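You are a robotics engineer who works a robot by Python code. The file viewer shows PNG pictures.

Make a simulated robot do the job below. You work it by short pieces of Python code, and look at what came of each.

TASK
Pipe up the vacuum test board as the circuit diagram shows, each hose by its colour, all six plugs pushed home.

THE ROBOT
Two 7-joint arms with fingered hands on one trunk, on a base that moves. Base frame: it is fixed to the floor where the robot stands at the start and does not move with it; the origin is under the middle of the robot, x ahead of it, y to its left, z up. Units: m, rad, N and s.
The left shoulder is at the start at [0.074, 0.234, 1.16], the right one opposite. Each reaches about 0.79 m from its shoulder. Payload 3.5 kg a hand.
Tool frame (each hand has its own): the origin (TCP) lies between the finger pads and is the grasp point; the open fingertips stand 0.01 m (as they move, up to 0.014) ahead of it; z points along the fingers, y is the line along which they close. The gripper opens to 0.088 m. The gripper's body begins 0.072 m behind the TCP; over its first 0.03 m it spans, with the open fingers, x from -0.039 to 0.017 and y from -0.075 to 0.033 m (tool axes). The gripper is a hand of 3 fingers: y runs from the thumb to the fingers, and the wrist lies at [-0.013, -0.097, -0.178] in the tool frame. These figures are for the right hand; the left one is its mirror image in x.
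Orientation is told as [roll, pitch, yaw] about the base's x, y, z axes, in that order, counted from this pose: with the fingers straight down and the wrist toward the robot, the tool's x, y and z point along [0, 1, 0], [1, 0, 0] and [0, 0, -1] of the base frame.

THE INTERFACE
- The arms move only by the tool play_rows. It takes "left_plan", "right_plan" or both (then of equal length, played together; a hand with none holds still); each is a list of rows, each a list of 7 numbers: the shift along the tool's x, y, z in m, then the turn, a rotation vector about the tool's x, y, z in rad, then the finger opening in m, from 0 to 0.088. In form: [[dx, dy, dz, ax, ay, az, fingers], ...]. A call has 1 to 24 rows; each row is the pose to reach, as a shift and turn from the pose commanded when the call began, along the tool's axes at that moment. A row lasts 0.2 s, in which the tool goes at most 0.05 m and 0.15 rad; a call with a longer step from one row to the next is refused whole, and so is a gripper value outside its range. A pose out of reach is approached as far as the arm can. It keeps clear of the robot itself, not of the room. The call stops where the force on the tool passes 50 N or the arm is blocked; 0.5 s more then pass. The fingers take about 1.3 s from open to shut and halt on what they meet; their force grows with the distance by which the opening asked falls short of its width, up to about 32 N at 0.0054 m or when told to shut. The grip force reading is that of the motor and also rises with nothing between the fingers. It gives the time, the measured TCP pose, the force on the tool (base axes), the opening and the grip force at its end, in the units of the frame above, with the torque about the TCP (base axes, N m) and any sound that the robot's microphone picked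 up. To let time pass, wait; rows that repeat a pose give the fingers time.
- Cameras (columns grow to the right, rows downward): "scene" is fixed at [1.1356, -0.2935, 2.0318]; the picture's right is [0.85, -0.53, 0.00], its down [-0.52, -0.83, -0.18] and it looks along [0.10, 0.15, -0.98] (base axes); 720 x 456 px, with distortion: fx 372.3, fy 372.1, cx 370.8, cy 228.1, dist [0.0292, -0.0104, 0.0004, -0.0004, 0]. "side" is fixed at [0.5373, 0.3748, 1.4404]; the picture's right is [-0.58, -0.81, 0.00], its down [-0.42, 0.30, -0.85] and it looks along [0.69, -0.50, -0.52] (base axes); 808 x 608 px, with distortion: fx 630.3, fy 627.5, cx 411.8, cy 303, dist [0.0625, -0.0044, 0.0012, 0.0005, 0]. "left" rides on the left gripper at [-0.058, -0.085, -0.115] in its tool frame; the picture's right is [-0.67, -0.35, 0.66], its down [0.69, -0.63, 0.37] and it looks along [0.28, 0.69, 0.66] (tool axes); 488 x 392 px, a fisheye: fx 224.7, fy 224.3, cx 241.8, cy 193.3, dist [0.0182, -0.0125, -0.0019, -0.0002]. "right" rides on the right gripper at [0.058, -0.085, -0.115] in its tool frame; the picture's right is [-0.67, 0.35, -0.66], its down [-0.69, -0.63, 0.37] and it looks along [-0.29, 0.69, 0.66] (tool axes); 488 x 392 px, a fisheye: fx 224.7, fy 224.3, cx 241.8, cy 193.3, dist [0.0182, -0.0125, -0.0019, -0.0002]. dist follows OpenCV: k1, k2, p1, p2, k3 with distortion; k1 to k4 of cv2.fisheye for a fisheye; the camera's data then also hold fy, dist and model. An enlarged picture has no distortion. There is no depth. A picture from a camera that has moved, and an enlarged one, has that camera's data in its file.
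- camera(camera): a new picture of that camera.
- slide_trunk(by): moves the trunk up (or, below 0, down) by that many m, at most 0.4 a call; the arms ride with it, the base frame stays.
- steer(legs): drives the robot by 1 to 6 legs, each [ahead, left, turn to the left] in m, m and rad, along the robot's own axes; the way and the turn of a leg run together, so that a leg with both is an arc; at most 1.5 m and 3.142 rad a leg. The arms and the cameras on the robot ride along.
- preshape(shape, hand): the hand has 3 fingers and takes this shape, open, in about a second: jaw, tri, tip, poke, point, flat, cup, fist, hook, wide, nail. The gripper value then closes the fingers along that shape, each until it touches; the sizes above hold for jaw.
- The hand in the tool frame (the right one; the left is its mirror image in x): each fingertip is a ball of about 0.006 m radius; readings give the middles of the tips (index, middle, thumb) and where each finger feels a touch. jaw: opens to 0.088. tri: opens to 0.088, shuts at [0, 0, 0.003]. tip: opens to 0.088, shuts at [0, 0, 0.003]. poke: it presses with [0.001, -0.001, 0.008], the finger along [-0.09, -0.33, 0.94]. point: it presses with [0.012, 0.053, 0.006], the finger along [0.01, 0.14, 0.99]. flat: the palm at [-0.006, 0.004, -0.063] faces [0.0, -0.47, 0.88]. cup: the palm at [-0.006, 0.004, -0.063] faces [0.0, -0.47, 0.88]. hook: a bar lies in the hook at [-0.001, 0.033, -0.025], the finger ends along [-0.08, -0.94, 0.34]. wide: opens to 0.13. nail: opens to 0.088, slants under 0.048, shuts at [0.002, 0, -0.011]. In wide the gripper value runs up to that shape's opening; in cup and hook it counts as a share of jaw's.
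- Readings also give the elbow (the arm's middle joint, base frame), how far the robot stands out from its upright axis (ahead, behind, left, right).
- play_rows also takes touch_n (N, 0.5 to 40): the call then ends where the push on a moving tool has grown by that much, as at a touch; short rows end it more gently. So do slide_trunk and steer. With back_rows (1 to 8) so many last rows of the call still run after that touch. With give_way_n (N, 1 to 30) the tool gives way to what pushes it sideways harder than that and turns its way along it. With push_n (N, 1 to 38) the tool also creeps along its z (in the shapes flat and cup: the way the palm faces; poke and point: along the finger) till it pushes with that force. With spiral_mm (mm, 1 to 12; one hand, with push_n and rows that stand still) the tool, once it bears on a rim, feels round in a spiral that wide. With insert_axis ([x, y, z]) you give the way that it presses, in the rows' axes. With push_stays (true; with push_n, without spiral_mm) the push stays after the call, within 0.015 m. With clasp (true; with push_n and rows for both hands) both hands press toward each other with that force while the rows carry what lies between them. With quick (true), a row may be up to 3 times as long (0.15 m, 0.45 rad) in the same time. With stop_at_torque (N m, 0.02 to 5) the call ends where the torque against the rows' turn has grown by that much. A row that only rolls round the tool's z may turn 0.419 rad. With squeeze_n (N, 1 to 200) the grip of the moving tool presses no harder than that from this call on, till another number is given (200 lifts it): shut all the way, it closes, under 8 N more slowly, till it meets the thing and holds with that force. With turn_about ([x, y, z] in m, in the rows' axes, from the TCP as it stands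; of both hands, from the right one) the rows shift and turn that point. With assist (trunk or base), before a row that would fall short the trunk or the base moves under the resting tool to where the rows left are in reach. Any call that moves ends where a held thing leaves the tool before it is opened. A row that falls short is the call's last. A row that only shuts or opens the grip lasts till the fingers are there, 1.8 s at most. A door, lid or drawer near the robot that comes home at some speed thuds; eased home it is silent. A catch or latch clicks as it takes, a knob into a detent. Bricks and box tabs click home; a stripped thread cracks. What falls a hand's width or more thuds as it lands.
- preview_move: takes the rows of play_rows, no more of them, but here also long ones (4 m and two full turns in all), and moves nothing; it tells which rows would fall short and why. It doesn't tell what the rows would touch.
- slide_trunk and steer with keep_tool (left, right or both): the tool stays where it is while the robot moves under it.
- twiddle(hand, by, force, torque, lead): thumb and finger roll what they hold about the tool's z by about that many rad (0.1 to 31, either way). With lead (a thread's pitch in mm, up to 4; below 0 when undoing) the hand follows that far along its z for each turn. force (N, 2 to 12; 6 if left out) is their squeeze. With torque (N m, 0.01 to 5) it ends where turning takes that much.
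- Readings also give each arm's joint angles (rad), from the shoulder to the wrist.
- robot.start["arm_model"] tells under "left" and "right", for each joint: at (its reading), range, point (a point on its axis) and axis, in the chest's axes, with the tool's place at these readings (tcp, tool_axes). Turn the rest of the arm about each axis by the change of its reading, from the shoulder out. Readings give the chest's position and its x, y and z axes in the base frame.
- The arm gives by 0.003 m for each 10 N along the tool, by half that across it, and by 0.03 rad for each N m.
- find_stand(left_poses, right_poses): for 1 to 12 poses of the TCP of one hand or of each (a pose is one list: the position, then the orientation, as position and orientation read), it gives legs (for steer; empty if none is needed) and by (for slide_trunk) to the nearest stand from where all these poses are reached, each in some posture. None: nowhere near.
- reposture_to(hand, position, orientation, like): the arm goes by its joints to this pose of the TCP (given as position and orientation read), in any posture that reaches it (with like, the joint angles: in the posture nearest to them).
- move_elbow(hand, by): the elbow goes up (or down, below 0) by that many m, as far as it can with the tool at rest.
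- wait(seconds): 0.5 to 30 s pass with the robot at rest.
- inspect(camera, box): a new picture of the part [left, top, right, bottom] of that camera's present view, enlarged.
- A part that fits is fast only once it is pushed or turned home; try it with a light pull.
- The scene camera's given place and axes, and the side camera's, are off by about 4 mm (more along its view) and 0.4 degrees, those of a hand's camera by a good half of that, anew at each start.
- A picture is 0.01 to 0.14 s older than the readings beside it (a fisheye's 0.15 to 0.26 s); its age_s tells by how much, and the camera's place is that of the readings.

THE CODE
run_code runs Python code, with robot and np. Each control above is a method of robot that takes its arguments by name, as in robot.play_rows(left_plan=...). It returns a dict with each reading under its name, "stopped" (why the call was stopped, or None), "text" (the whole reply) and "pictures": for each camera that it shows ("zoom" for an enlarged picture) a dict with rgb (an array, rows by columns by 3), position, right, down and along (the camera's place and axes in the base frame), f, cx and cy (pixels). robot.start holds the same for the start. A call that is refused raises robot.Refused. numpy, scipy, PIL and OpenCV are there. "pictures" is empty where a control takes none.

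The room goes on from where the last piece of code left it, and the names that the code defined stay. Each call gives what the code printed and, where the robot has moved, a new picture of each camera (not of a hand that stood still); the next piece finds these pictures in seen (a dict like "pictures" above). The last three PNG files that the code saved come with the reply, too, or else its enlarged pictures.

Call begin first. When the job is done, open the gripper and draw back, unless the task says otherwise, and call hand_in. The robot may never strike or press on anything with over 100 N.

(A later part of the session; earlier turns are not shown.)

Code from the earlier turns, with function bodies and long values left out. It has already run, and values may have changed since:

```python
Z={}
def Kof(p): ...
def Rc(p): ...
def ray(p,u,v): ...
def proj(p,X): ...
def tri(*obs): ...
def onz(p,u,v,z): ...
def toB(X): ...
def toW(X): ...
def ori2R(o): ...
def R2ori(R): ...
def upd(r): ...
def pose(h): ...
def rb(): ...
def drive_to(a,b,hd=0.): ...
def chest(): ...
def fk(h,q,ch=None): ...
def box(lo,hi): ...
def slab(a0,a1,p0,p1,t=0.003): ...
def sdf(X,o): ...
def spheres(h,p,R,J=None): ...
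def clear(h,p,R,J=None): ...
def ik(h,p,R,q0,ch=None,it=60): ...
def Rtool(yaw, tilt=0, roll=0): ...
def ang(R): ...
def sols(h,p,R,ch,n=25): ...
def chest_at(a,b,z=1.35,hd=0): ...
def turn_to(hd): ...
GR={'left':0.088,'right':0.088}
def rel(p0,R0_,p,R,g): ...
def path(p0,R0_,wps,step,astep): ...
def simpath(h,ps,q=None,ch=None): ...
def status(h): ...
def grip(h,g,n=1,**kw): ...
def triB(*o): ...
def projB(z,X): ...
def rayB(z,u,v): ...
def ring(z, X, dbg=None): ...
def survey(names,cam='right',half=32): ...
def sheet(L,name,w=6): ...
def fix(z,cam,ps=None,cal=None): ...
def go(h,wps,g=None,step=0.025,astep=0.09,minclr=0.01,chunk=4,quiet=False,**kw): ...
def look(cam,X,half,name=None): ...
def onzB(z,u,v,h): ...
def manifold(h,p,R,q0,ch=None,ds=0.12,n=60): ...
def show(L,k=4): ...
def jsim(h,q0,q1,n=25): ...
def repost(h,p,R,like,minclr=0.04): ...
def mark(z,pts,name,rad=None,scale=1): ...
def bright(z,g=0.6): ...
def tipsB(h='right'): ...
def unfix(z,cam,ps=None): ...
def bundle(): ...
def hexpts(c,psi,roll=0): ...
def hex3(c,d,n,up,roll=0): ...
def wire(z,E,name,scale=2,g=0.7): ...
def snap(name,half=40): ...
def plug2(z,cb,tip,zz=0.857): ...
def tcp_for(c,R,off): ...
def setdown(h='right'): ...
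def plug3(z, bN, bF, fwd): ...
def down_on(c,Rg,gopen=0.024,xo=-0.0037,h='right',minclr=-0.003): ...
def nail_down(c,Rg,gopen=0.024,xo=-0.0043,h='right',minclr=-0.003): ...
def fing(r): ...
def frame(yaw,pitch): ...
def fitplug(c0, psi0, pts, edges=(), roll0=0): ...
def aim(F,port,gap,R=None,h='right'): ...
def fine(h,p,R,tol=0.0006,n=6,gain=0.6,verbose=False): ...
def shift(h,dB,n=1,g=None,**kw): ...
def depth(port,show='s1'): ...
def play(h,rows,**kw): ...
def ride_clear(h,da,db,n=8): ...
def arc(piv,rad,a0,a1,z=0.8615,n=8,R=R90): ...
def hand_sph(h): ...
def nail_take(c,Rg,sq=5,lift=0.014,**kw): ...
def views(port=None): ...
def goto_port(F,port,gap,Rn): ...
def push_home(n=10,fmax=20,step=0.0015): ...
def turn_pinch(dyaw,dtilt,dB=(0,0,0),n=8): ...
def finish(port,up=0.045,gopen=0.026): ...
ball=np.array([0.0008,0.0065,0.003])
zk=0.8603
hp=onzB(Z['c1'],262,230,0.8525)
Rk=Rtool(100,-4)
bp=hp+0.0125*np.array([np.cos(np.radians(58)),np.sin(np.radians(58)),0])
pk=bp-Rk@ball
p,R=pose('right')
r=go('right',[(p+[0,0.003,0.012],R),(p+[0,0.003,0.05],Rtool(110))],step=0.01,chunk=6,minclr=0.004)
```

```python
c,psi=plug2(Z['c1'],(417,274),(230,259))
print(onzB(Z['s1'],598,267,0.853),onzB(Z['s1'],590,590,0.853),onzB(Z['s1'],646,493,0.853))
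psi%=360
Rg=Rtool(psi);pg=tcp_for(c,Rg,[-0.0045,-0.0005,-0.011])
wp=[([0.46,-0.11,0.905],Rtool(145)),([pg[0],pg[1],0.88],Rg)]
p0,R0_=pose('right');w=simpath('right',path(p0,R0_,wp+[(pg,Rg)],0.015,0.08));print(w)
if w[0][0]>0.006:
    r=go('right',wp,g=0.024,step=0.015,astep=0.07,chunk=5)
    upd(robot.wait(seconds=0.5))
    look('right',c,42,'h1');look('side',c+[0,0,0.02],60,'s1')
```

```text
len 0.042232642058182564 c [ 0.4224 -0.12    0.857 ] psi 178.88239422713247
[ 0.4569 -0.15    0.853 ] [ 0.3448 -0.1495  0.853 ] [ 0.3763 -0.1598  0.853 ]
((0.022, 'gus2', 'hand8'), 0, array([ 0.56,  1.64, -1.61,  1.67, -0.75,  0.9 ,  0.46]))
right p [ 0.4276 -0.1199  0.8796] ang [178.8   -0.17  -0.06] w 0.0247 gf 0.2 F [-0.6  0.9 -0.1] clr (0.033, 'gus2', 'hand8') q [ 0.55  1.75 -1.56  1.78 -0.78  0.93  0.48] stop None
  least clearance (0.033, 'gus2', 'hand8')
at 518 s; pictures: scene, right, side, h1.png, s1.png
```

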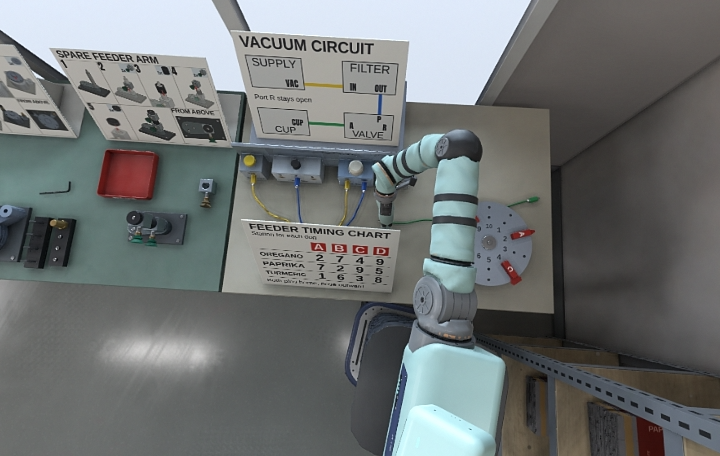

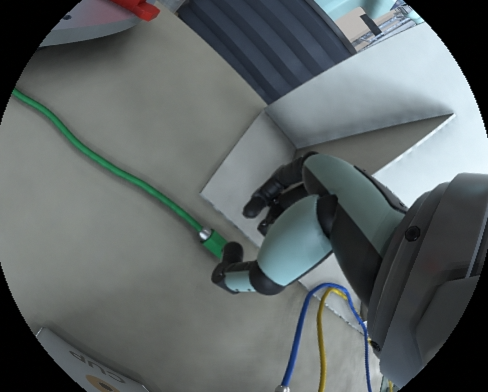

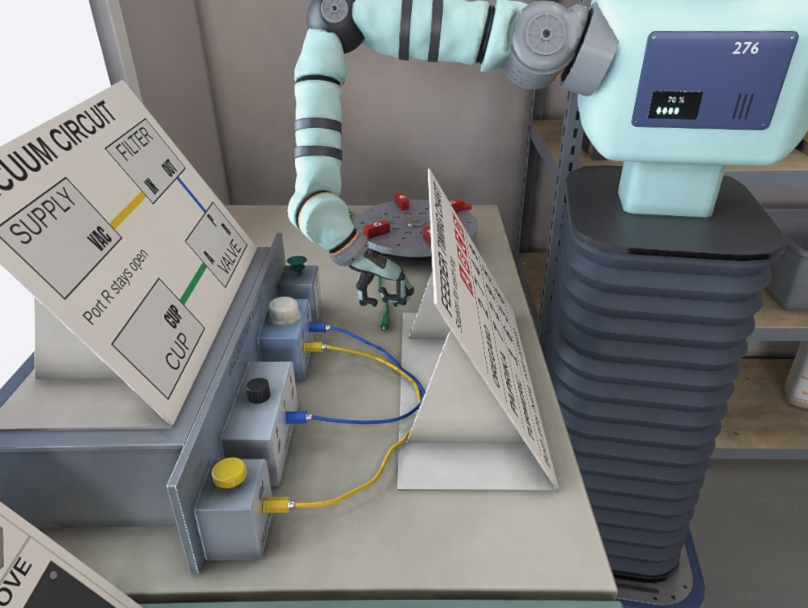

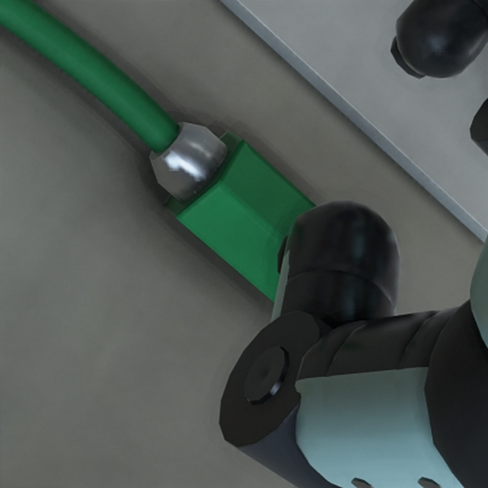

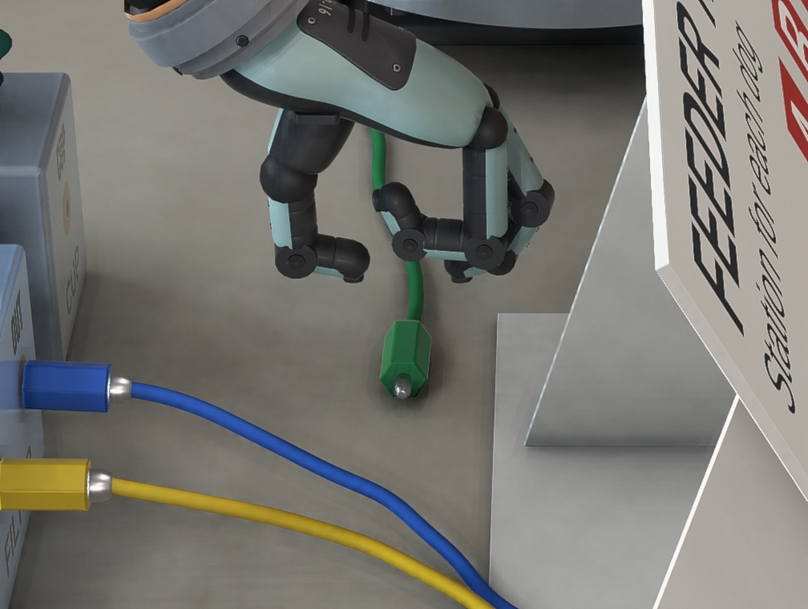

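```python
c1_,psi1=plug3(Z['h1'],(244,140),(219,179),(314,207))
cc=(c1_+c)/2
pg=tcp_for(cc,Rg,[-0.002,-0.0005,-0.011])
r=go('right',[([pg[0],pg[1]+0.001,0.862],Rg)],step=0.008,chunk=8,minclr=0.004)
r=go('right',[([pg[0],pg[1]+0.001,0.8495],Rg)],step=0.0015,chunk=12,minclr=0.004,touch_n=2.5)
if r:
    r=go('right',[([pg[0],pg[1]+0.018,0.849],Rg),([pg[0],pg[1]+0.014,0.849],Rg)],step=0.003,chunk=12,minclr=0.004)
p,R=pose('right')
r=go('right',[([p[0]+0.002,p[1],0.878],Rg)],step=0.008,chunk=8,minclr=0.004)
upd(robot.wait(seconds=0.5))
look('right',c+[0,0.013,0],42,'h1');look('side',c+[0,0.013,0.005],35,'s1')
```

```text
[ 0.4203 -0.1209  0.857 ] 176.97378670946145 0.007348430447463591
right p [ 0.4224 -0.1204  0.8626] ang [179.14   0.     0.23] w 0.0247 gf 0.0 F [-0.4 -0.4  0.5] clr (0.023, 'gus2', 'hand8') q [ 0.55  1.7  -1.56  1.73 -0.78  0.92  0.49] stop None
  least clearance (0.023, 'gus2', 'hand8')
right p [ 0.4257 -0.12    0.8499] ang [178.8    0.11  -0.29] w 0.0247 gf 0.1 F [-0.6  0.3  0.8] clr (0.022, 'k4', 'hand6') q [ 0.55  1.66 -1.6   1.69 -0.75  0.91  0.46] stop None
  least clearance (0.022, 'k4', 'hand6')
right p [ 0.4214 -0.1071  0.8481] ang [178.86   0.06   0.11] w 0.0247 gf 0.0 F [0.8 0.4 0. ] clr (0.009, 'k4', 'hand6') q [ 0.55  1.64 -1.59  1.63 -0.76  0.95  0.43] stop None
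  least clearance (0.009, 'k4', 'hand6')
right p [ 0.4249 -0.106   0.8781] ang [178.86   0.06   0.23] w 0.0247 gf 0.0 F [ 0.5 -0.3 -0.6] clr (0.03, 'k4', 'hand6') q [ 0.57  1.74 -1.58  1.71 -0.78  0.98  0.45] stop None
  least clearance (0.03, 'k4', 'hand6')
at 525 s; pictures: scene, right, side, h1.png, s1.png
```

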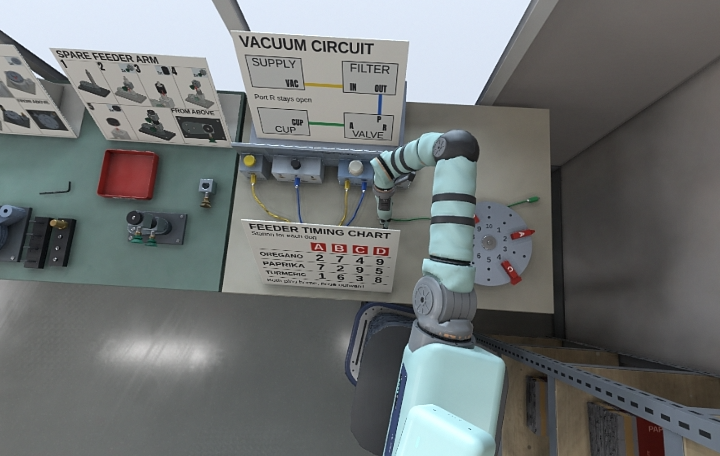

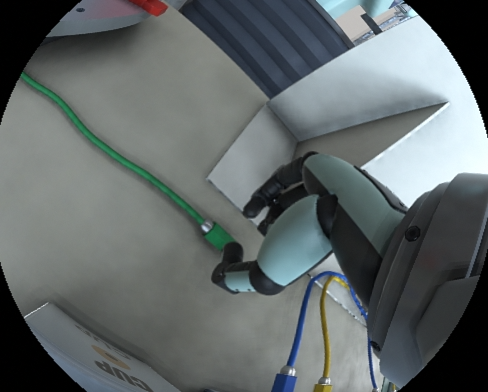

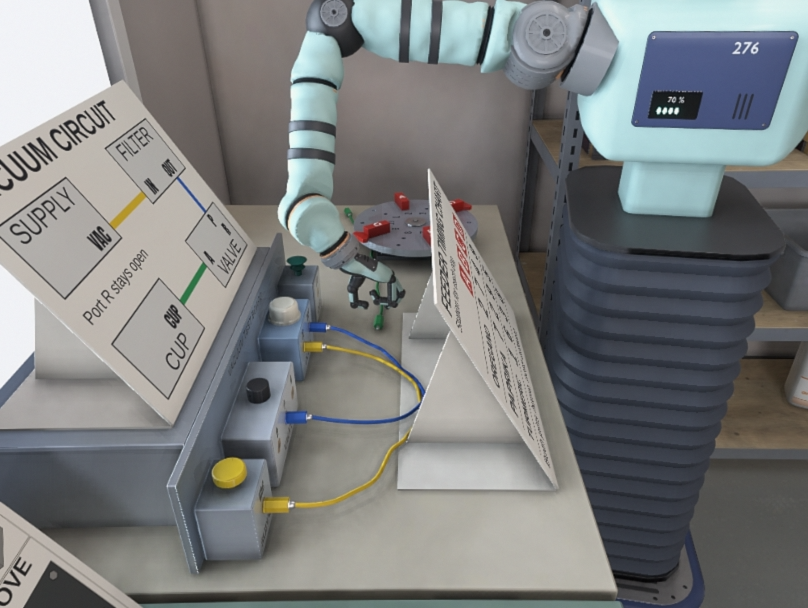

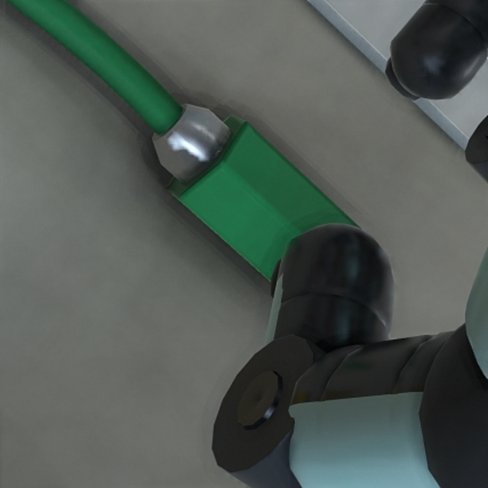

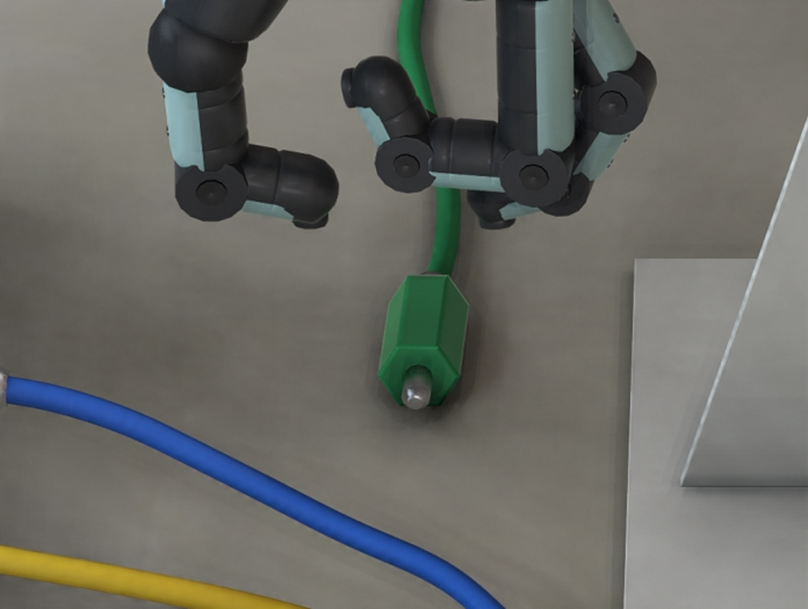

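```python
c,psi=plug3(Z['h1'],(247,122),(222,162),(357,224))
print(plug3(Z['s1'],(448,275),(407,275),(438,346)))
look('side',[0.68,-0.14,0.87],40,'s2');look('side',[0.25,-0.1,0.88],75,'s1');look('scene',[0.25,-0.08,0.88],35,'c1')
```

```text
[ 0.4216 -0.1107  0.857 ] 178.4514830434613 0.0074820653338979705
[ 0.42   -0.1092  0.857 ] 177.85749083706418 0.008092839678902812
(array([ 0.42  , -0.1092,  0.857 ]), np.float64(177.85749083706418))
at 525 s; pictures: s2.png, s1.png, c1.png
```

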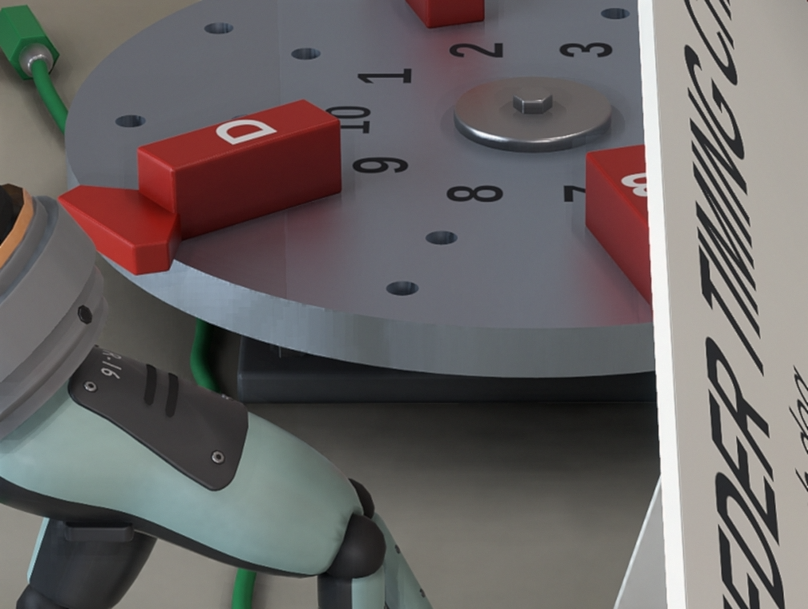

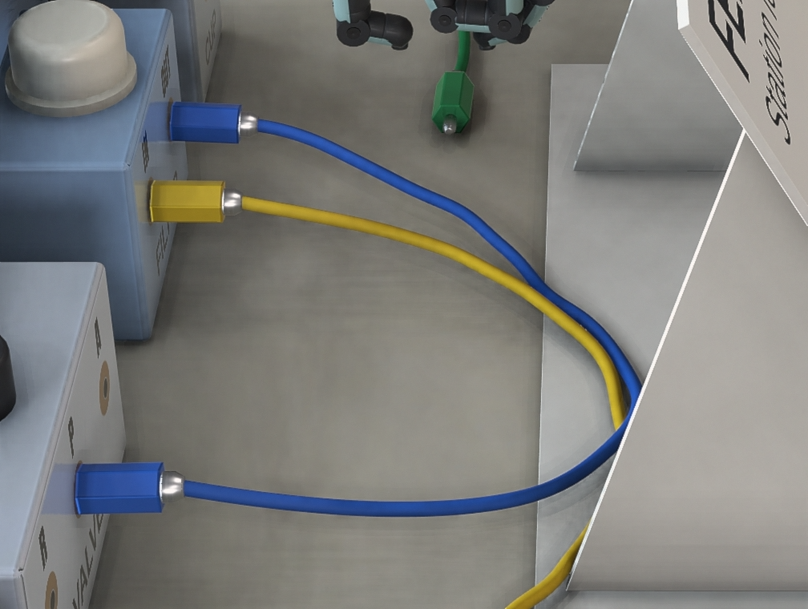

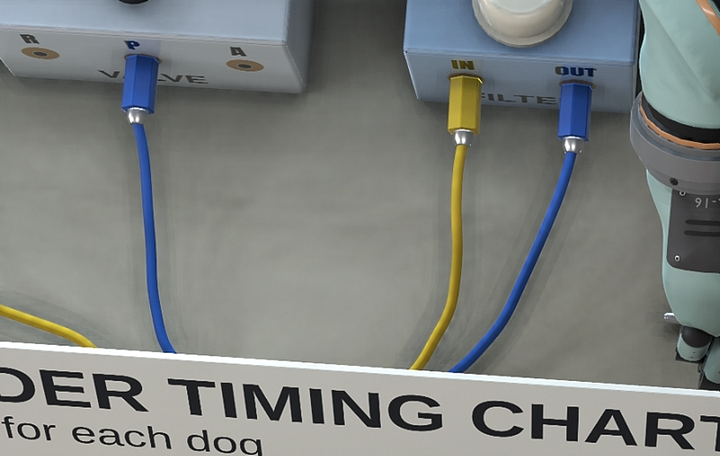

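```python
def tri_poly(zA,ptsA,zB,ptsB):
    B=np.vstack([np.linspace(ptsB[i],ptsB[i+1],20) for i in range(len(ptsB)-1)])
    for uv in ptsA:
        best=min(((np.linalg.norm(B-np.array(projB(zB,onzB(zA,*uv,z))),axis=1).min(),z) for z in np.arange(0.85,0.93,0.0005)))
        print(np.round(onzB(zA,*uv,best[1]),3),round(best[0],1))
print('blue');tri_poly(Z['c1'],[(565,175),(545,230),(522,285),(495,333),(460,366)],Z['s1'],[(260,126),(300,137),(350,158),(410,188),(460,212),(500,245),(540,286),(590,326),(635,385)])
print('yellow');tri_poly(Z['c1'],[(458,170),(457,230),(454,285),(440,332),(418,365)],Z['s1'],[(243,204),(310,215),(380,230),(440,248),(500,276),(550,308),(595,347),(618,410)])
print('base',onzB(Z['s2'],240,401,0.85),onzB(Z['s2'],640,401,0.85))
for z in(0.865,0.87,0.875,0.88): print(z,onzB(Z['s2'],560,377,z),onzB(Z['s2'],560,328,z+0.012))
print('hose',onzB(Z['s2'],203,365,0.8525),onzB(Z['s2'],58,115,0.8525))
```

```text
blue
[ 0.346 -0.048  0.891] 0.7
[ 0.338 -0.074  0.884] 1.5
[ 0.329 -0.1    0.875] 0.7
[ 0.317 -0.123  0.868] 1.2
[ 0.3   -0.14   0.862] 1.2
yellow
[ 0.295 -0.049  0.891] 1.5
[ 0.296 -0.077  0.884] 0.5
[ 0.296 -0.103  0.876] 1.6
[ 0.29  -0.125  0.869] 1.4
[ 0.28  -0.141  0.865] 1.4
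base [ 0.6651 -0.0948  0.85  ] [ 0.6652 -0.2028  0.85  ]
0.865 [ 0.65   -0.1809  0.865 ] [ 0.655  -0.1809  0.877 ]
0.87 [ 0.6402 -0.1807  0.87  ] [ 0.645  -0.1807  0.882 ]
0.875 [ 0.6304 -0.1806  0.875 ] [ 0.6349 -0.1805  0.887 ]
0.88 [ 0.6206 -0.1804  0.88  ] [ 0.6249 -0.1803  0.892 ]
hose [ 0.6816 -0.0841  0.8525] [ 0.8481 -0.0317  0.8525]
at 525 s; pictures: none, as the robot has not moved
```

```python
cc=np.array([0.421,-0.110,0.857])
r=nail_take(cc,Rtool(178),xo=-0.0042,minclr=0.003)
```

```text
right p [ 0.4257 -0.11    0.8552] ang [178.23  -0.29  -0.  ] w 0.0247 gf 0.2 F [-0.  -0.1 -0.3] clr (0.017, 'k4', 'hand6') q [ 0.54  1.68 -1.58  1.67 -0.74  0.93  0.43] stop None
STOPPED stopped in row 9 (right hand): the force on the tool changed by as much as was asked; the commanded pose now lies on the row's line, as far along as the tool got
right p [ 0.4266 -0.1125  0.8454] ang [177.77  -0.17  -0.11] w 0.024 gf 0.0 F [-0.8  0.1  1.1] clr (0.016, 'k4', 'hand6') q [ 0.52  1.65 -1.58  1.65 -0.72  0.92  0.42] stop stopped in row 9 (right hand): the force on the tool changed by as much as was asked; the commanded pose now lies on the row's line, as far along as the tool got
aim [ 0.4252 -0.1106  0.846 ]
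right p [ 0.4263 -0.1124  0.8451] ang [177.77  -0.17  -0.11] w 0.0239 gf 0.0 F [-0.2 -0.1  1.4] clr (0.016, 'k4', 'hand6') q [ 0.52  1.65 -1.58  1.65 -0.72  0.92  0.42] stop None
   tips [[0.0024, 0.0185, -0.0108], [-0.0067, -0.0033, -0.0399], [0.0006, -0.0192, -0.0116]] touch [[0.0053, 0.0147, -0.0043], None, None] []
right p [ 0.428  -0.111   0.8444] ang [177.77  -0.17  -0.11] w 0.0119 gf 4.6 F [-0.8  0.5  2.3] clr (0.016, 'k4', 'hand6') q [ 0.52  1.65 -1.58  1.65 -0.72  0.92  0.42] stop None
   tips [[0.0037, 0.0101, -0.0119], [-0.0073, -0.0036, -0.0473], [0.0021, -0.013, -0.0115]] touch [[0.0031, 0.0078, -0.0109], None, [0.003, -0.0094, -0.0098]] []
right p [ 0.4262 -0.1101  0.8575] ang [177.77  -0.17  -0.11] w 0.0114 gf 5.2 F [-0.4 -0.7 -0.3] clr (0.019, 'k4', 'hand6') q [ 0.53  1.68 -1.57  1.68 -0.74  0.93  0.44] stop None
  least clearance (0.019, 'k4', 'hand6')
   w 0.0114 tips [0.0037, 0.0101, -0.0119] [0.0021, -0.013, -0.0115] touch [[0.0028, 0.006, -0.0124], None, [0.0015, -0.0078, -0.011]] t 533.1
right p [ 0.4261 -0.1103  0.858 ] ang [177.77  -0.17  -0.11] w 0.0102 gf 4.9 F [-0.2 -0.5 -0.4] clr (0.02, 'k4', 'hand6') q [ 0.53  1.69 -1.57  1.68 -0.74  0.93  0.44] stop None
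   tips [[0.0028, 0.0103, -0.0095], [-0.0069, -0.003, -0.0481], [0.0021, -0.013, -0.0115]] touch [[0.0022, 0.0069, -0.012], None, [0.0022, -0.0079, -0.0118]] []
at 537 s; pictures: scene, right, side, h0.png, h1.png, s1.png
```

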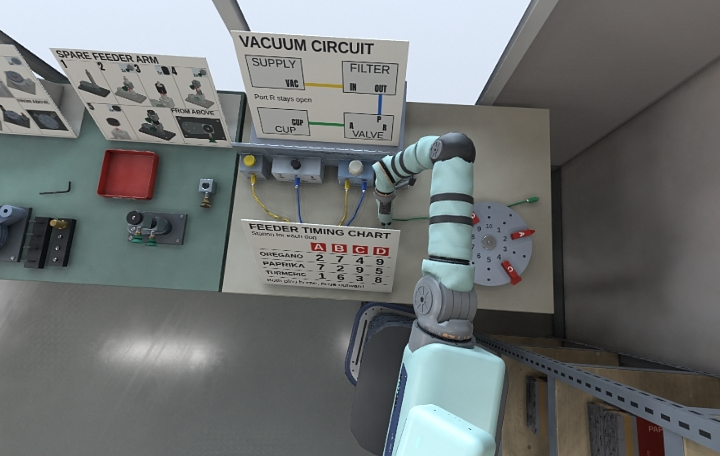

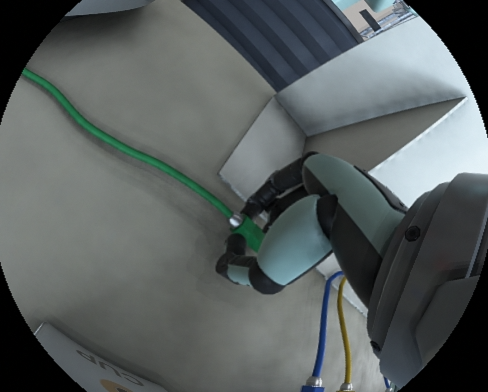

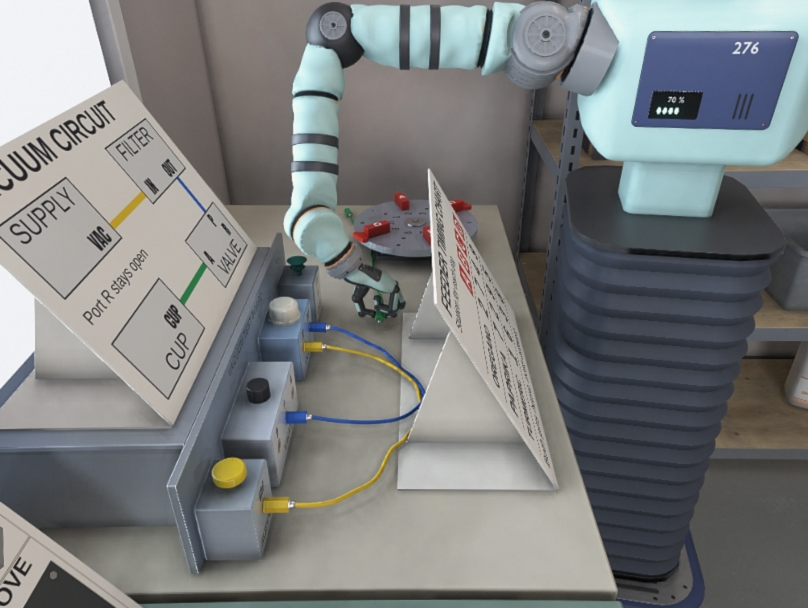

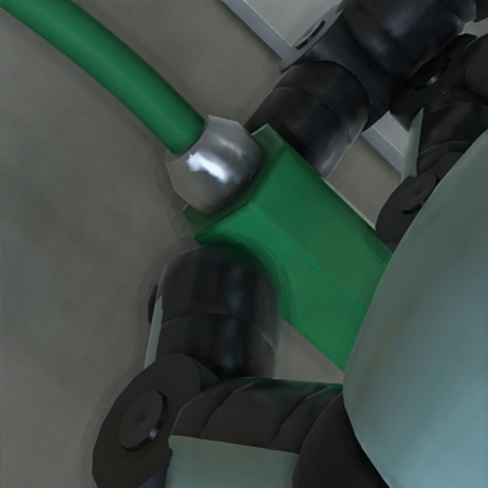

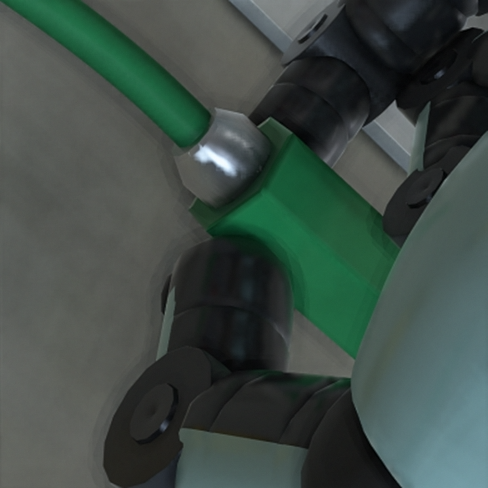

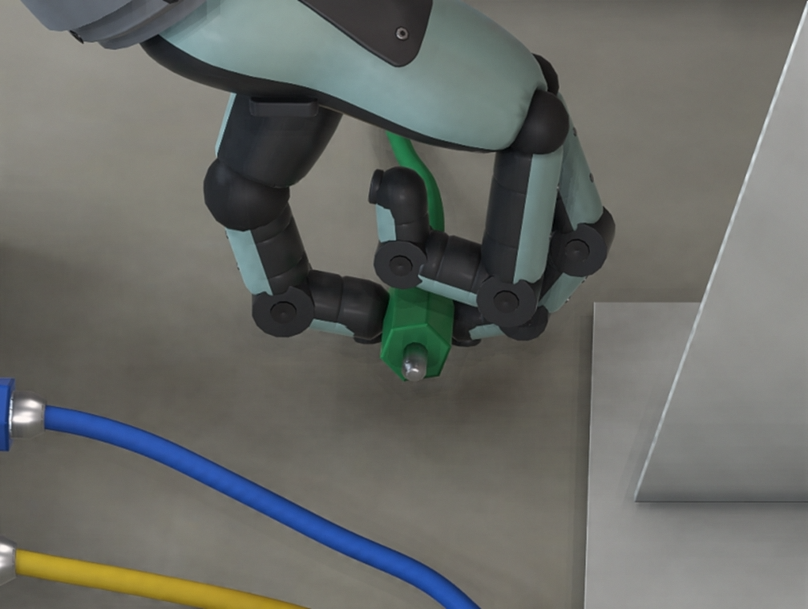

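```python
r=play('right',[[0,0,0,0,0,0,0.0]]*8)
wp=[([0.405,-0.10,0.875],Rtool(165)),([0.375,-0.095,0.889],Rtool(150)),([0.33,-0.092,0.890],Rtool(138))]
p0,R0_=pose('right');print(simpath('right',path(p0,R0_,wp,0.008,0.06)))
r=go('right',wp,step=0.008,astep=0.06,chunk=6,minclr=0.005)
if r: fing(r)
upd(robot.wait(seconds=0.5))
look('right',tipsB()[[0,2]].mean(0),40,'h1');look('side',[0.35,-0.1,0.88],60,'s1');look('side',[0.72,-0.08,0.86],45,'s2')
```

```text
right p [ 0.4261 -0.1103  0.858 ] ang [177.77  -0.17  -0.11] w 0.0101 gf 5.5 F [ 0.3  0.1 -0.8] clr (0.02, 'k4', 'hand6') q [ 0.53  1.69 -1.57  1.68 -0.74  0.93  0.44] stop None
   tips [[0.0028, 0.0103, -0.0095], [-0.0069, -0.003, -0.0481], [0.0032, -0.0119, -0.0111]] touch [[0.0026, 0.0066, -0.012], None, [0.0034, -0.0068, -0.0119]] []
((0.023, 'k4', 'hand6'), 0, array([ 0.6 ,  1.71, -1.51,  1.69, -0.36,  0.62,  0.95]))
right p [ 0.3298 -0.0918  0.8924] ang [137.95  -0.4    0.11] w 0.0101 gf 4.6 F [0.2 0.5 0.2] clr (0.034, 'plugOUT', 'hand9') q [ 0.58  1.73 -1.49  1.72 -0.36  0.6   0.95] stop None
  least clearance (0.032, 'plugOUT', 'hand9')
   w 0.0101 tips [0.0029, 0.0105, -0.0108] [0.0026, -0.0129, -0.0125] touch [[0.0028, 0.0052, -0.012], None, [0.0028, -0.0075, -0.0112]] t 543.4
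at 544 s; pictures: scene, right, side, h1.png, s1.png, s2.png
```

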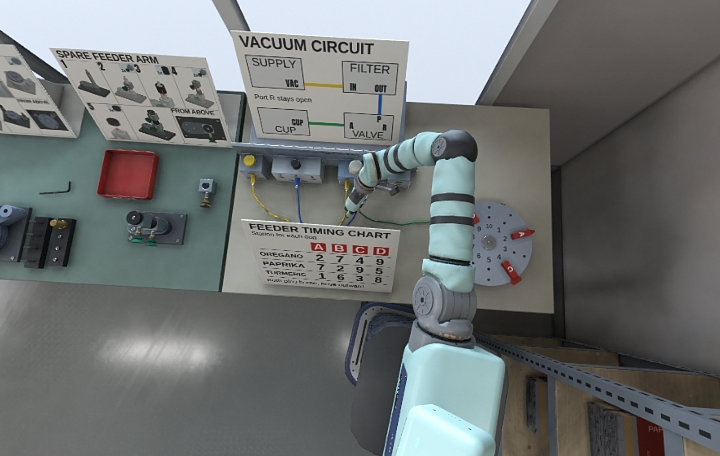

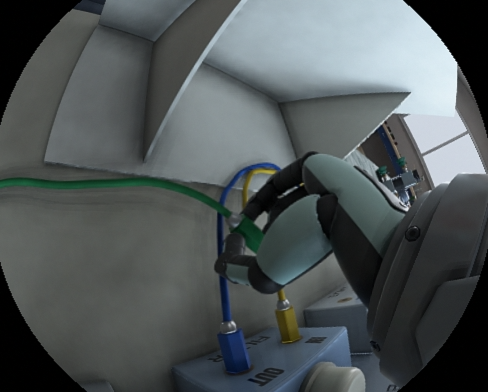

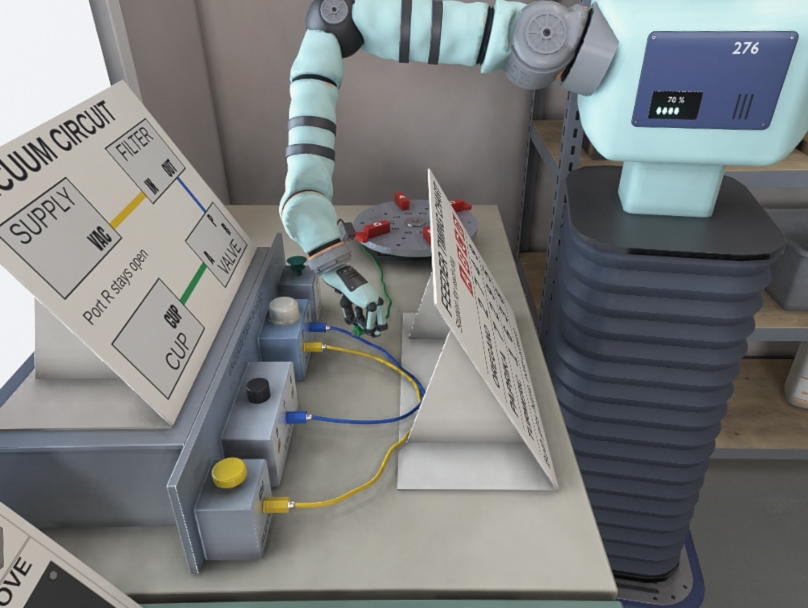

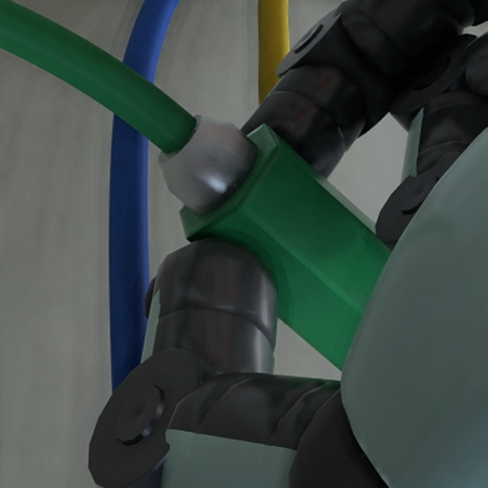

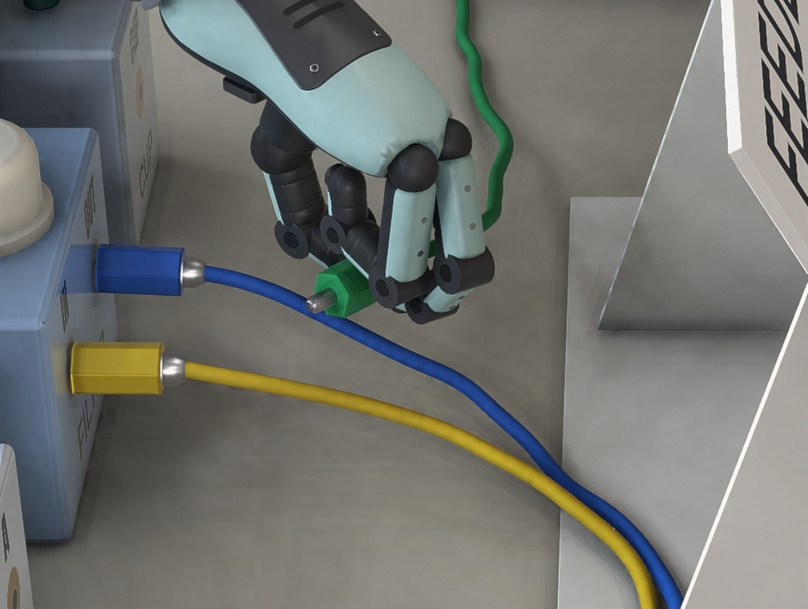

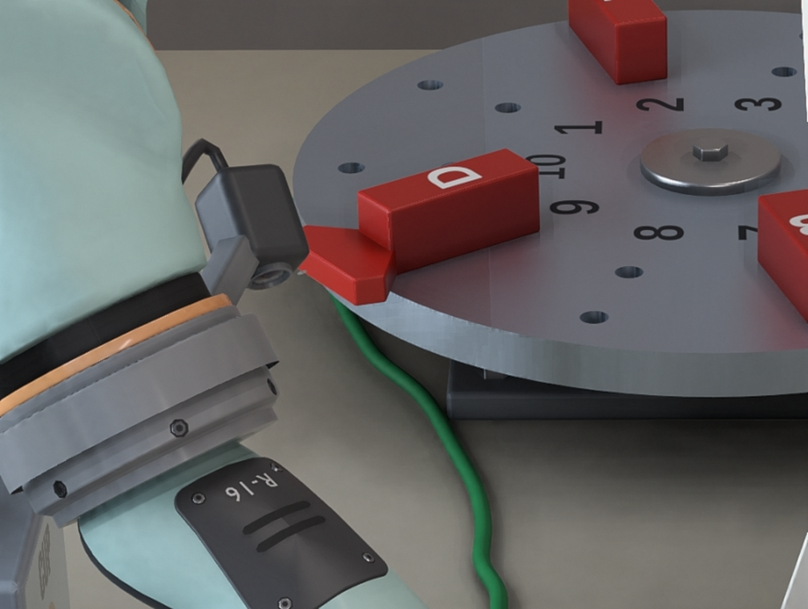

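```python
r=play('right',[[0,0,0,0,0,0,0.0]]*3,squeeze_n=7)
wp=[([0.28,-0.086,0.892],Rtool(138)),([0.24,-0.075,0.890],Rtool(135))]
p0,R0_=pose('right');print(simpath('right',path(p0,R0_,wp,0.008,0.06)))
r=go('right',wp,step=0.006,astep=0.06,chunk=6,minclr=0.005)
if r: fing(r)
upd(robot.wait(seconds=0.5))
look('right',tipsB()[[0,2]].mean(0),40,'h1');look('side',[0.35,-0.1,0.88],90,'s1');look('side',[0.68,-0.08,0.86],45,'s2')
```

```text
right p [ 0.3303 -0.0915  0.8917] ang [137.89  -0.23   0.11] w 0.0089 gf 7.5 F [-0.8  1.1  0. ] clr (0.033, 'plugOUT', 'hand9') q [ 0.58  1.73 -1.49  1.71 -0.36  0.61  0.95] stop None
   tips [[0.0029, 0.0105, -0.0108], [-0.007, -0.0015, -0.0491], [0.002, -0.013, -0.0105]] touch [[0.0031, 0.007, -0.0111], None, [0.0024, -0.0077, -0.0112]] []
((0.026, 'k3', 'hand16'), 0, array([ 0.78,  1.53, -1.53,  1.44, -0.54,  0.71,  1.21]))
right p [ 0.2422 -0.0754  0.8885] ang [134.85  -0.06   0.17] w 0.0089 gf 7.1 F [ 0.6  0.3 -0.6] clr (0.025, 'k3', 'hand16') q [ 0.77  1.54 -1.52  1.46 -0.55  0.7   1.21] stop None
  least clearance (0.025, 'k3', 'hand16')
   w 0.0089 tips [0.0029, 0.0105, -0.0108] [0.002, -0.013, -0.0105] touch [[0.0034, 0.0058, -0.0109], None, [0.0023, -0.0084, -0.0112]] t 548.9
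at 549 s; pictures: scene, right, side, h1.png, s1.png, s2.png
```

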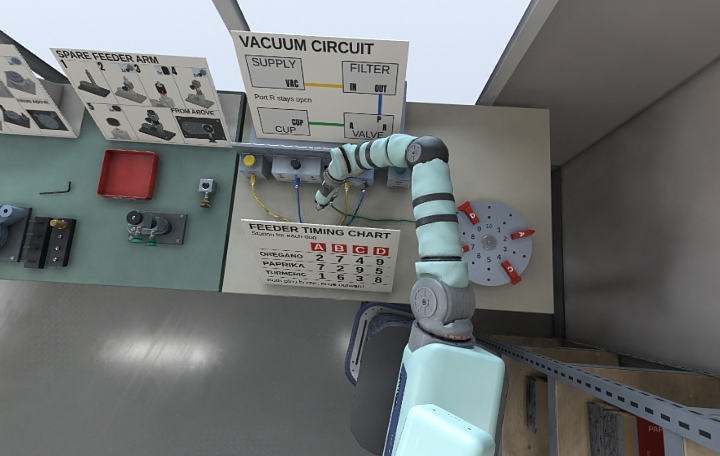

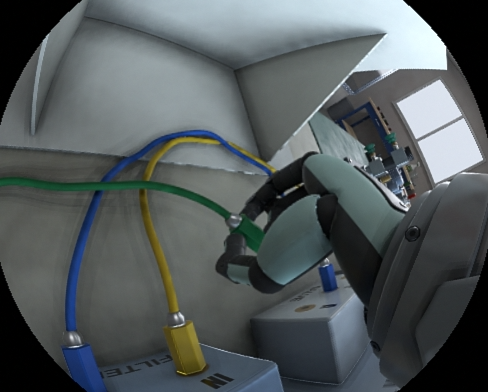

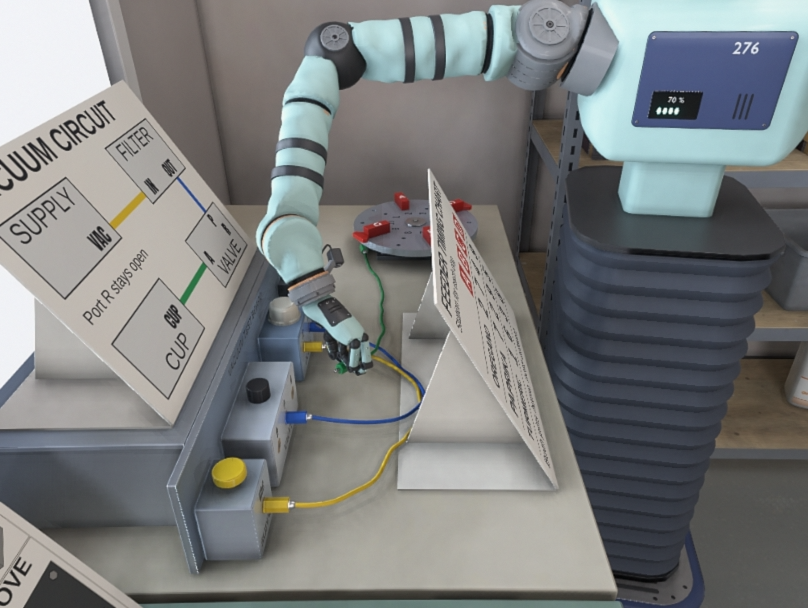

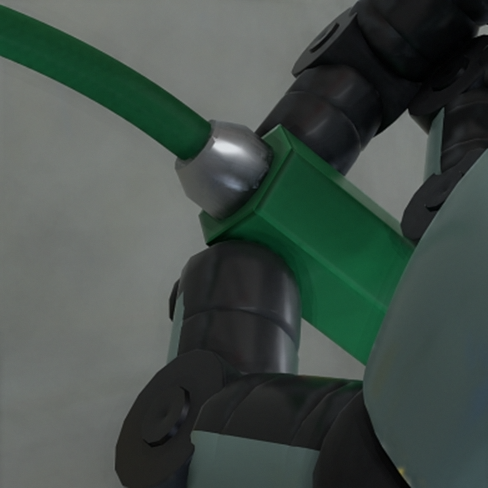

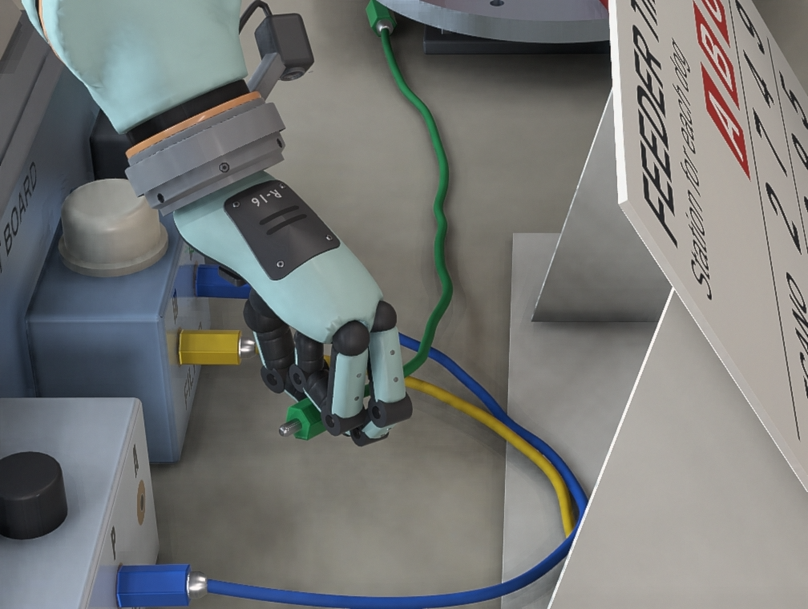

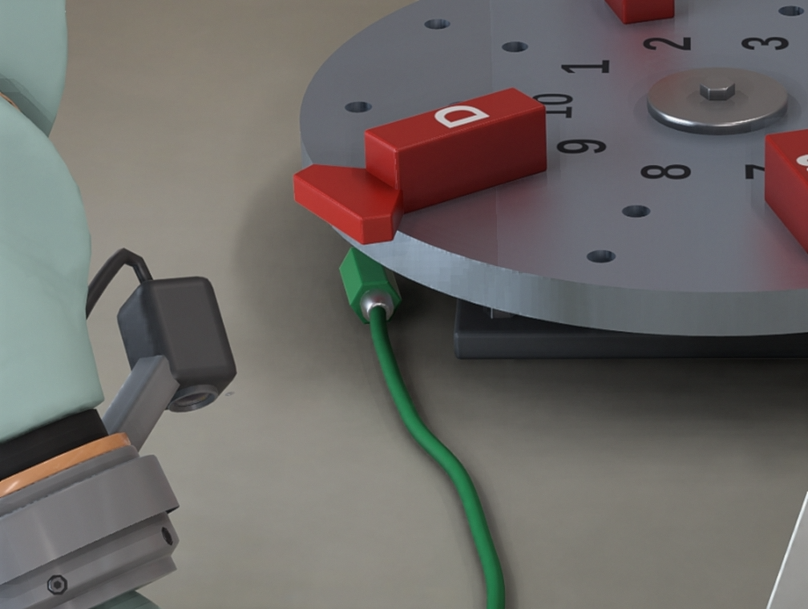

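```python
wp=[([0.205,-0.062,0.886],Rtool(115)),([0.1875,-0.045,0.884],Rtool(95))]
p0,R0_=pose('right');print(simpath('right',path(p0,R0_,wp,0.008,0.06)))
r=go('right',wp,step=0.005,astep=0.05,chunk=6,minclr=0.003)
if r: fing(r)
upd(robot.wait(seconds=0.5))
views('A')
```

```text
((0.015, 'plugP', 'hand8'), 0, array([ 1.  ,  1.47, -1.8 ,  1.48, -0.37,  0.12,  1.99]))
right p [ 0.1876 -0.042   0.8834] ang [95.14 -0.06 -0.17] w 0.0088 gf 6.7 F [-0.   0.4  0.5] clr (0.015, 'plugP', 'hand8') q [ 0.99  1.49 -1.78  1.48 -0.36  0.12  1.96] stop None
  least clearance (0.015, 'plugP', 'hand8')
   w 0.0088 tips [0.0024, 0.0097, -0.0105] [0.0003, -0.0119, -0.0115] touch [[0.0031, 0.0057, -0.0114], None, [0.0024, -0.0077, -0.0112]] t 553.7
port px side [241.5598 315.4104]
at 554 s; pictures: scene, right, side, h1.png, s1.png, c1.png
```

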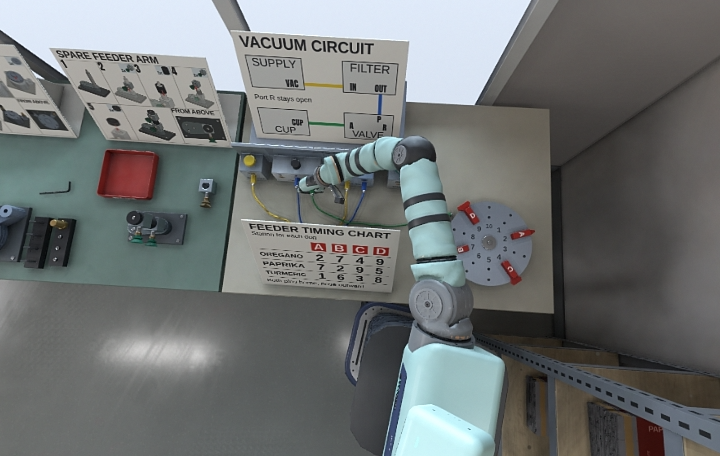

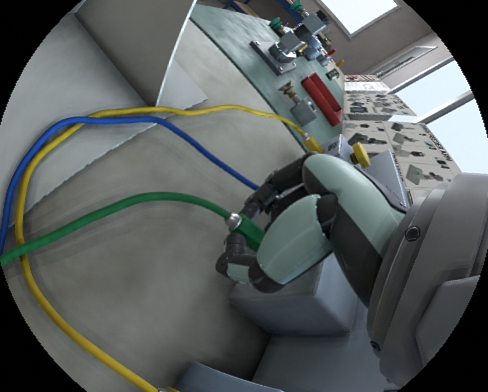

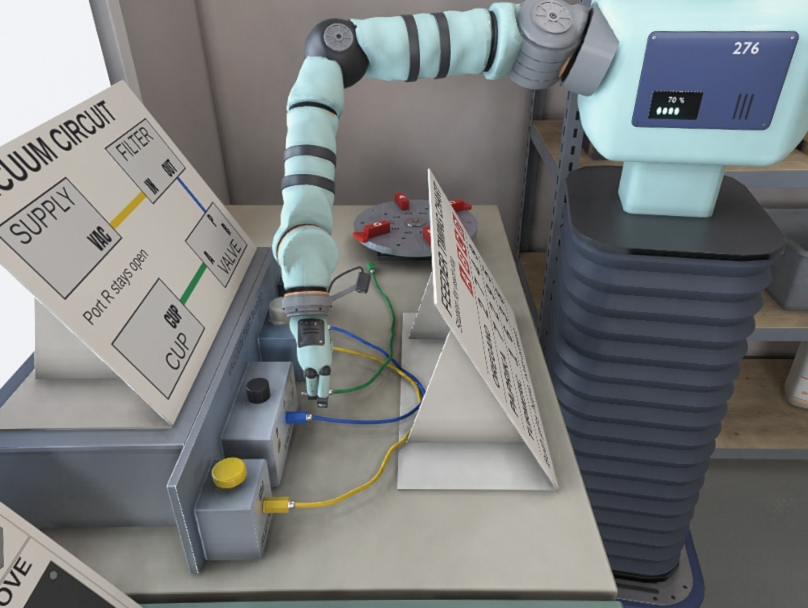

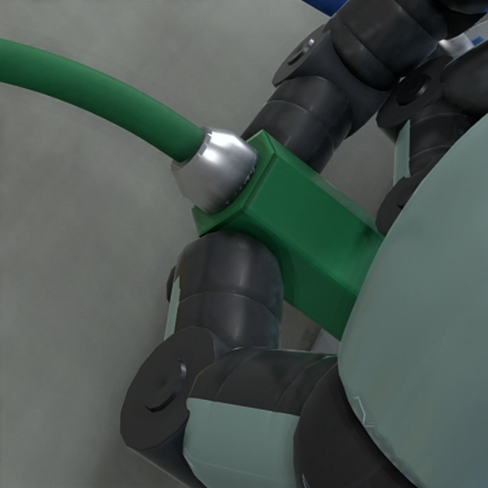

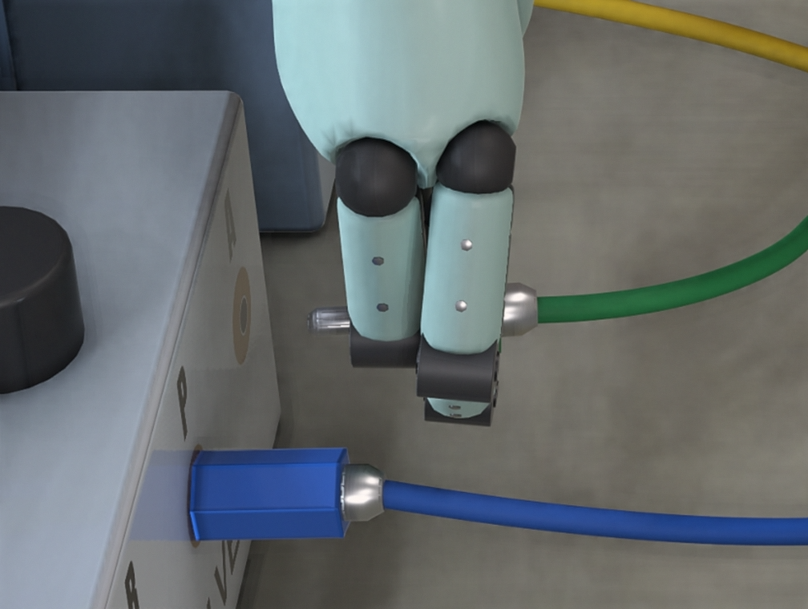

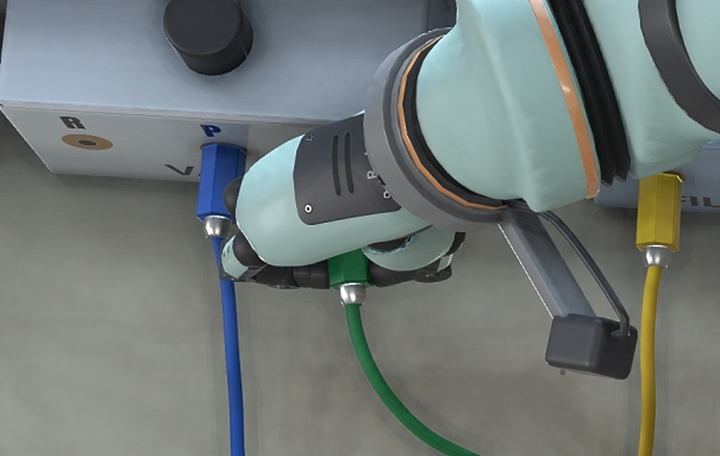

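```python
F=fitplug(np.array([0.1875,-0.04,0.895]),95,[(Z['h1'],(191,146),-0.0203),(Z['s1'],(538,309),-0.0203),(Z['c1'],(353,304),-0.0203),(Z['s1'],(308,321),0.021)],[(Z['h1'],(245,210),(357,296)),(Z['h1'],(281,146),(383,235))])
hy=95.1-(F['yaw']-91)
print(hy)
if 83<hy<100 and abs(F['pitch'])<6:
    r=play('right',[[0,0,0,0,0,0,0.0]]*3,squeeze_n=9)
    r=goto_port(F,'A',0.004,Rtool(hy,0))
    upd(robot.wait(seconds=0.5))
    views('A')
```

```text
c [ 0.1849 -0.0383  0.8975] yaw,pitch,roll [100.    2.6  21.2] tip [ 0.1811 -0.0166  0.8985] cost 8.5
86.12456119368211
right p [ 0.188  -0.0422  0.8839] ang [95.14 -0.06 -0.17] w 0.0088 gf 9.0 F [ 0.2  0.3 -0.3] clr (0.015, 'plugP', 'hand8') q [ 0.99  1.49 -1.79  1.49 -0.36  0.12  1.96] stop None
   tips [[0.0027, 0.0086, -0.0101], [-0.0074, -0.0028, -0.0506], [0.0032, -0.0113, -0.0123]] touch [[0.0034, 0.0063, -0.0106], None, [0.0027, -0.0083, -0.011]] []
aim [ 0.1903 -0.0341  0.8802]
right p [ 0.1894 -0.0348  0.8798] ang [86.31  0.23  0.  ] w 0.0089 gf 8.4 F [-0.3  0.1  0. ] clr (0.012, 'plugP', 'hand8') q [ 1.07  1.48 -1.92  1.51 -0.26 -0.01  2.09] stop None
  least clearance (0.012, 'plugP', 'hand8')
port px side [273.8598 301.5104]
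at 557 s; pictures: scene, right, side, h1.png, s1.png, c1.png
```

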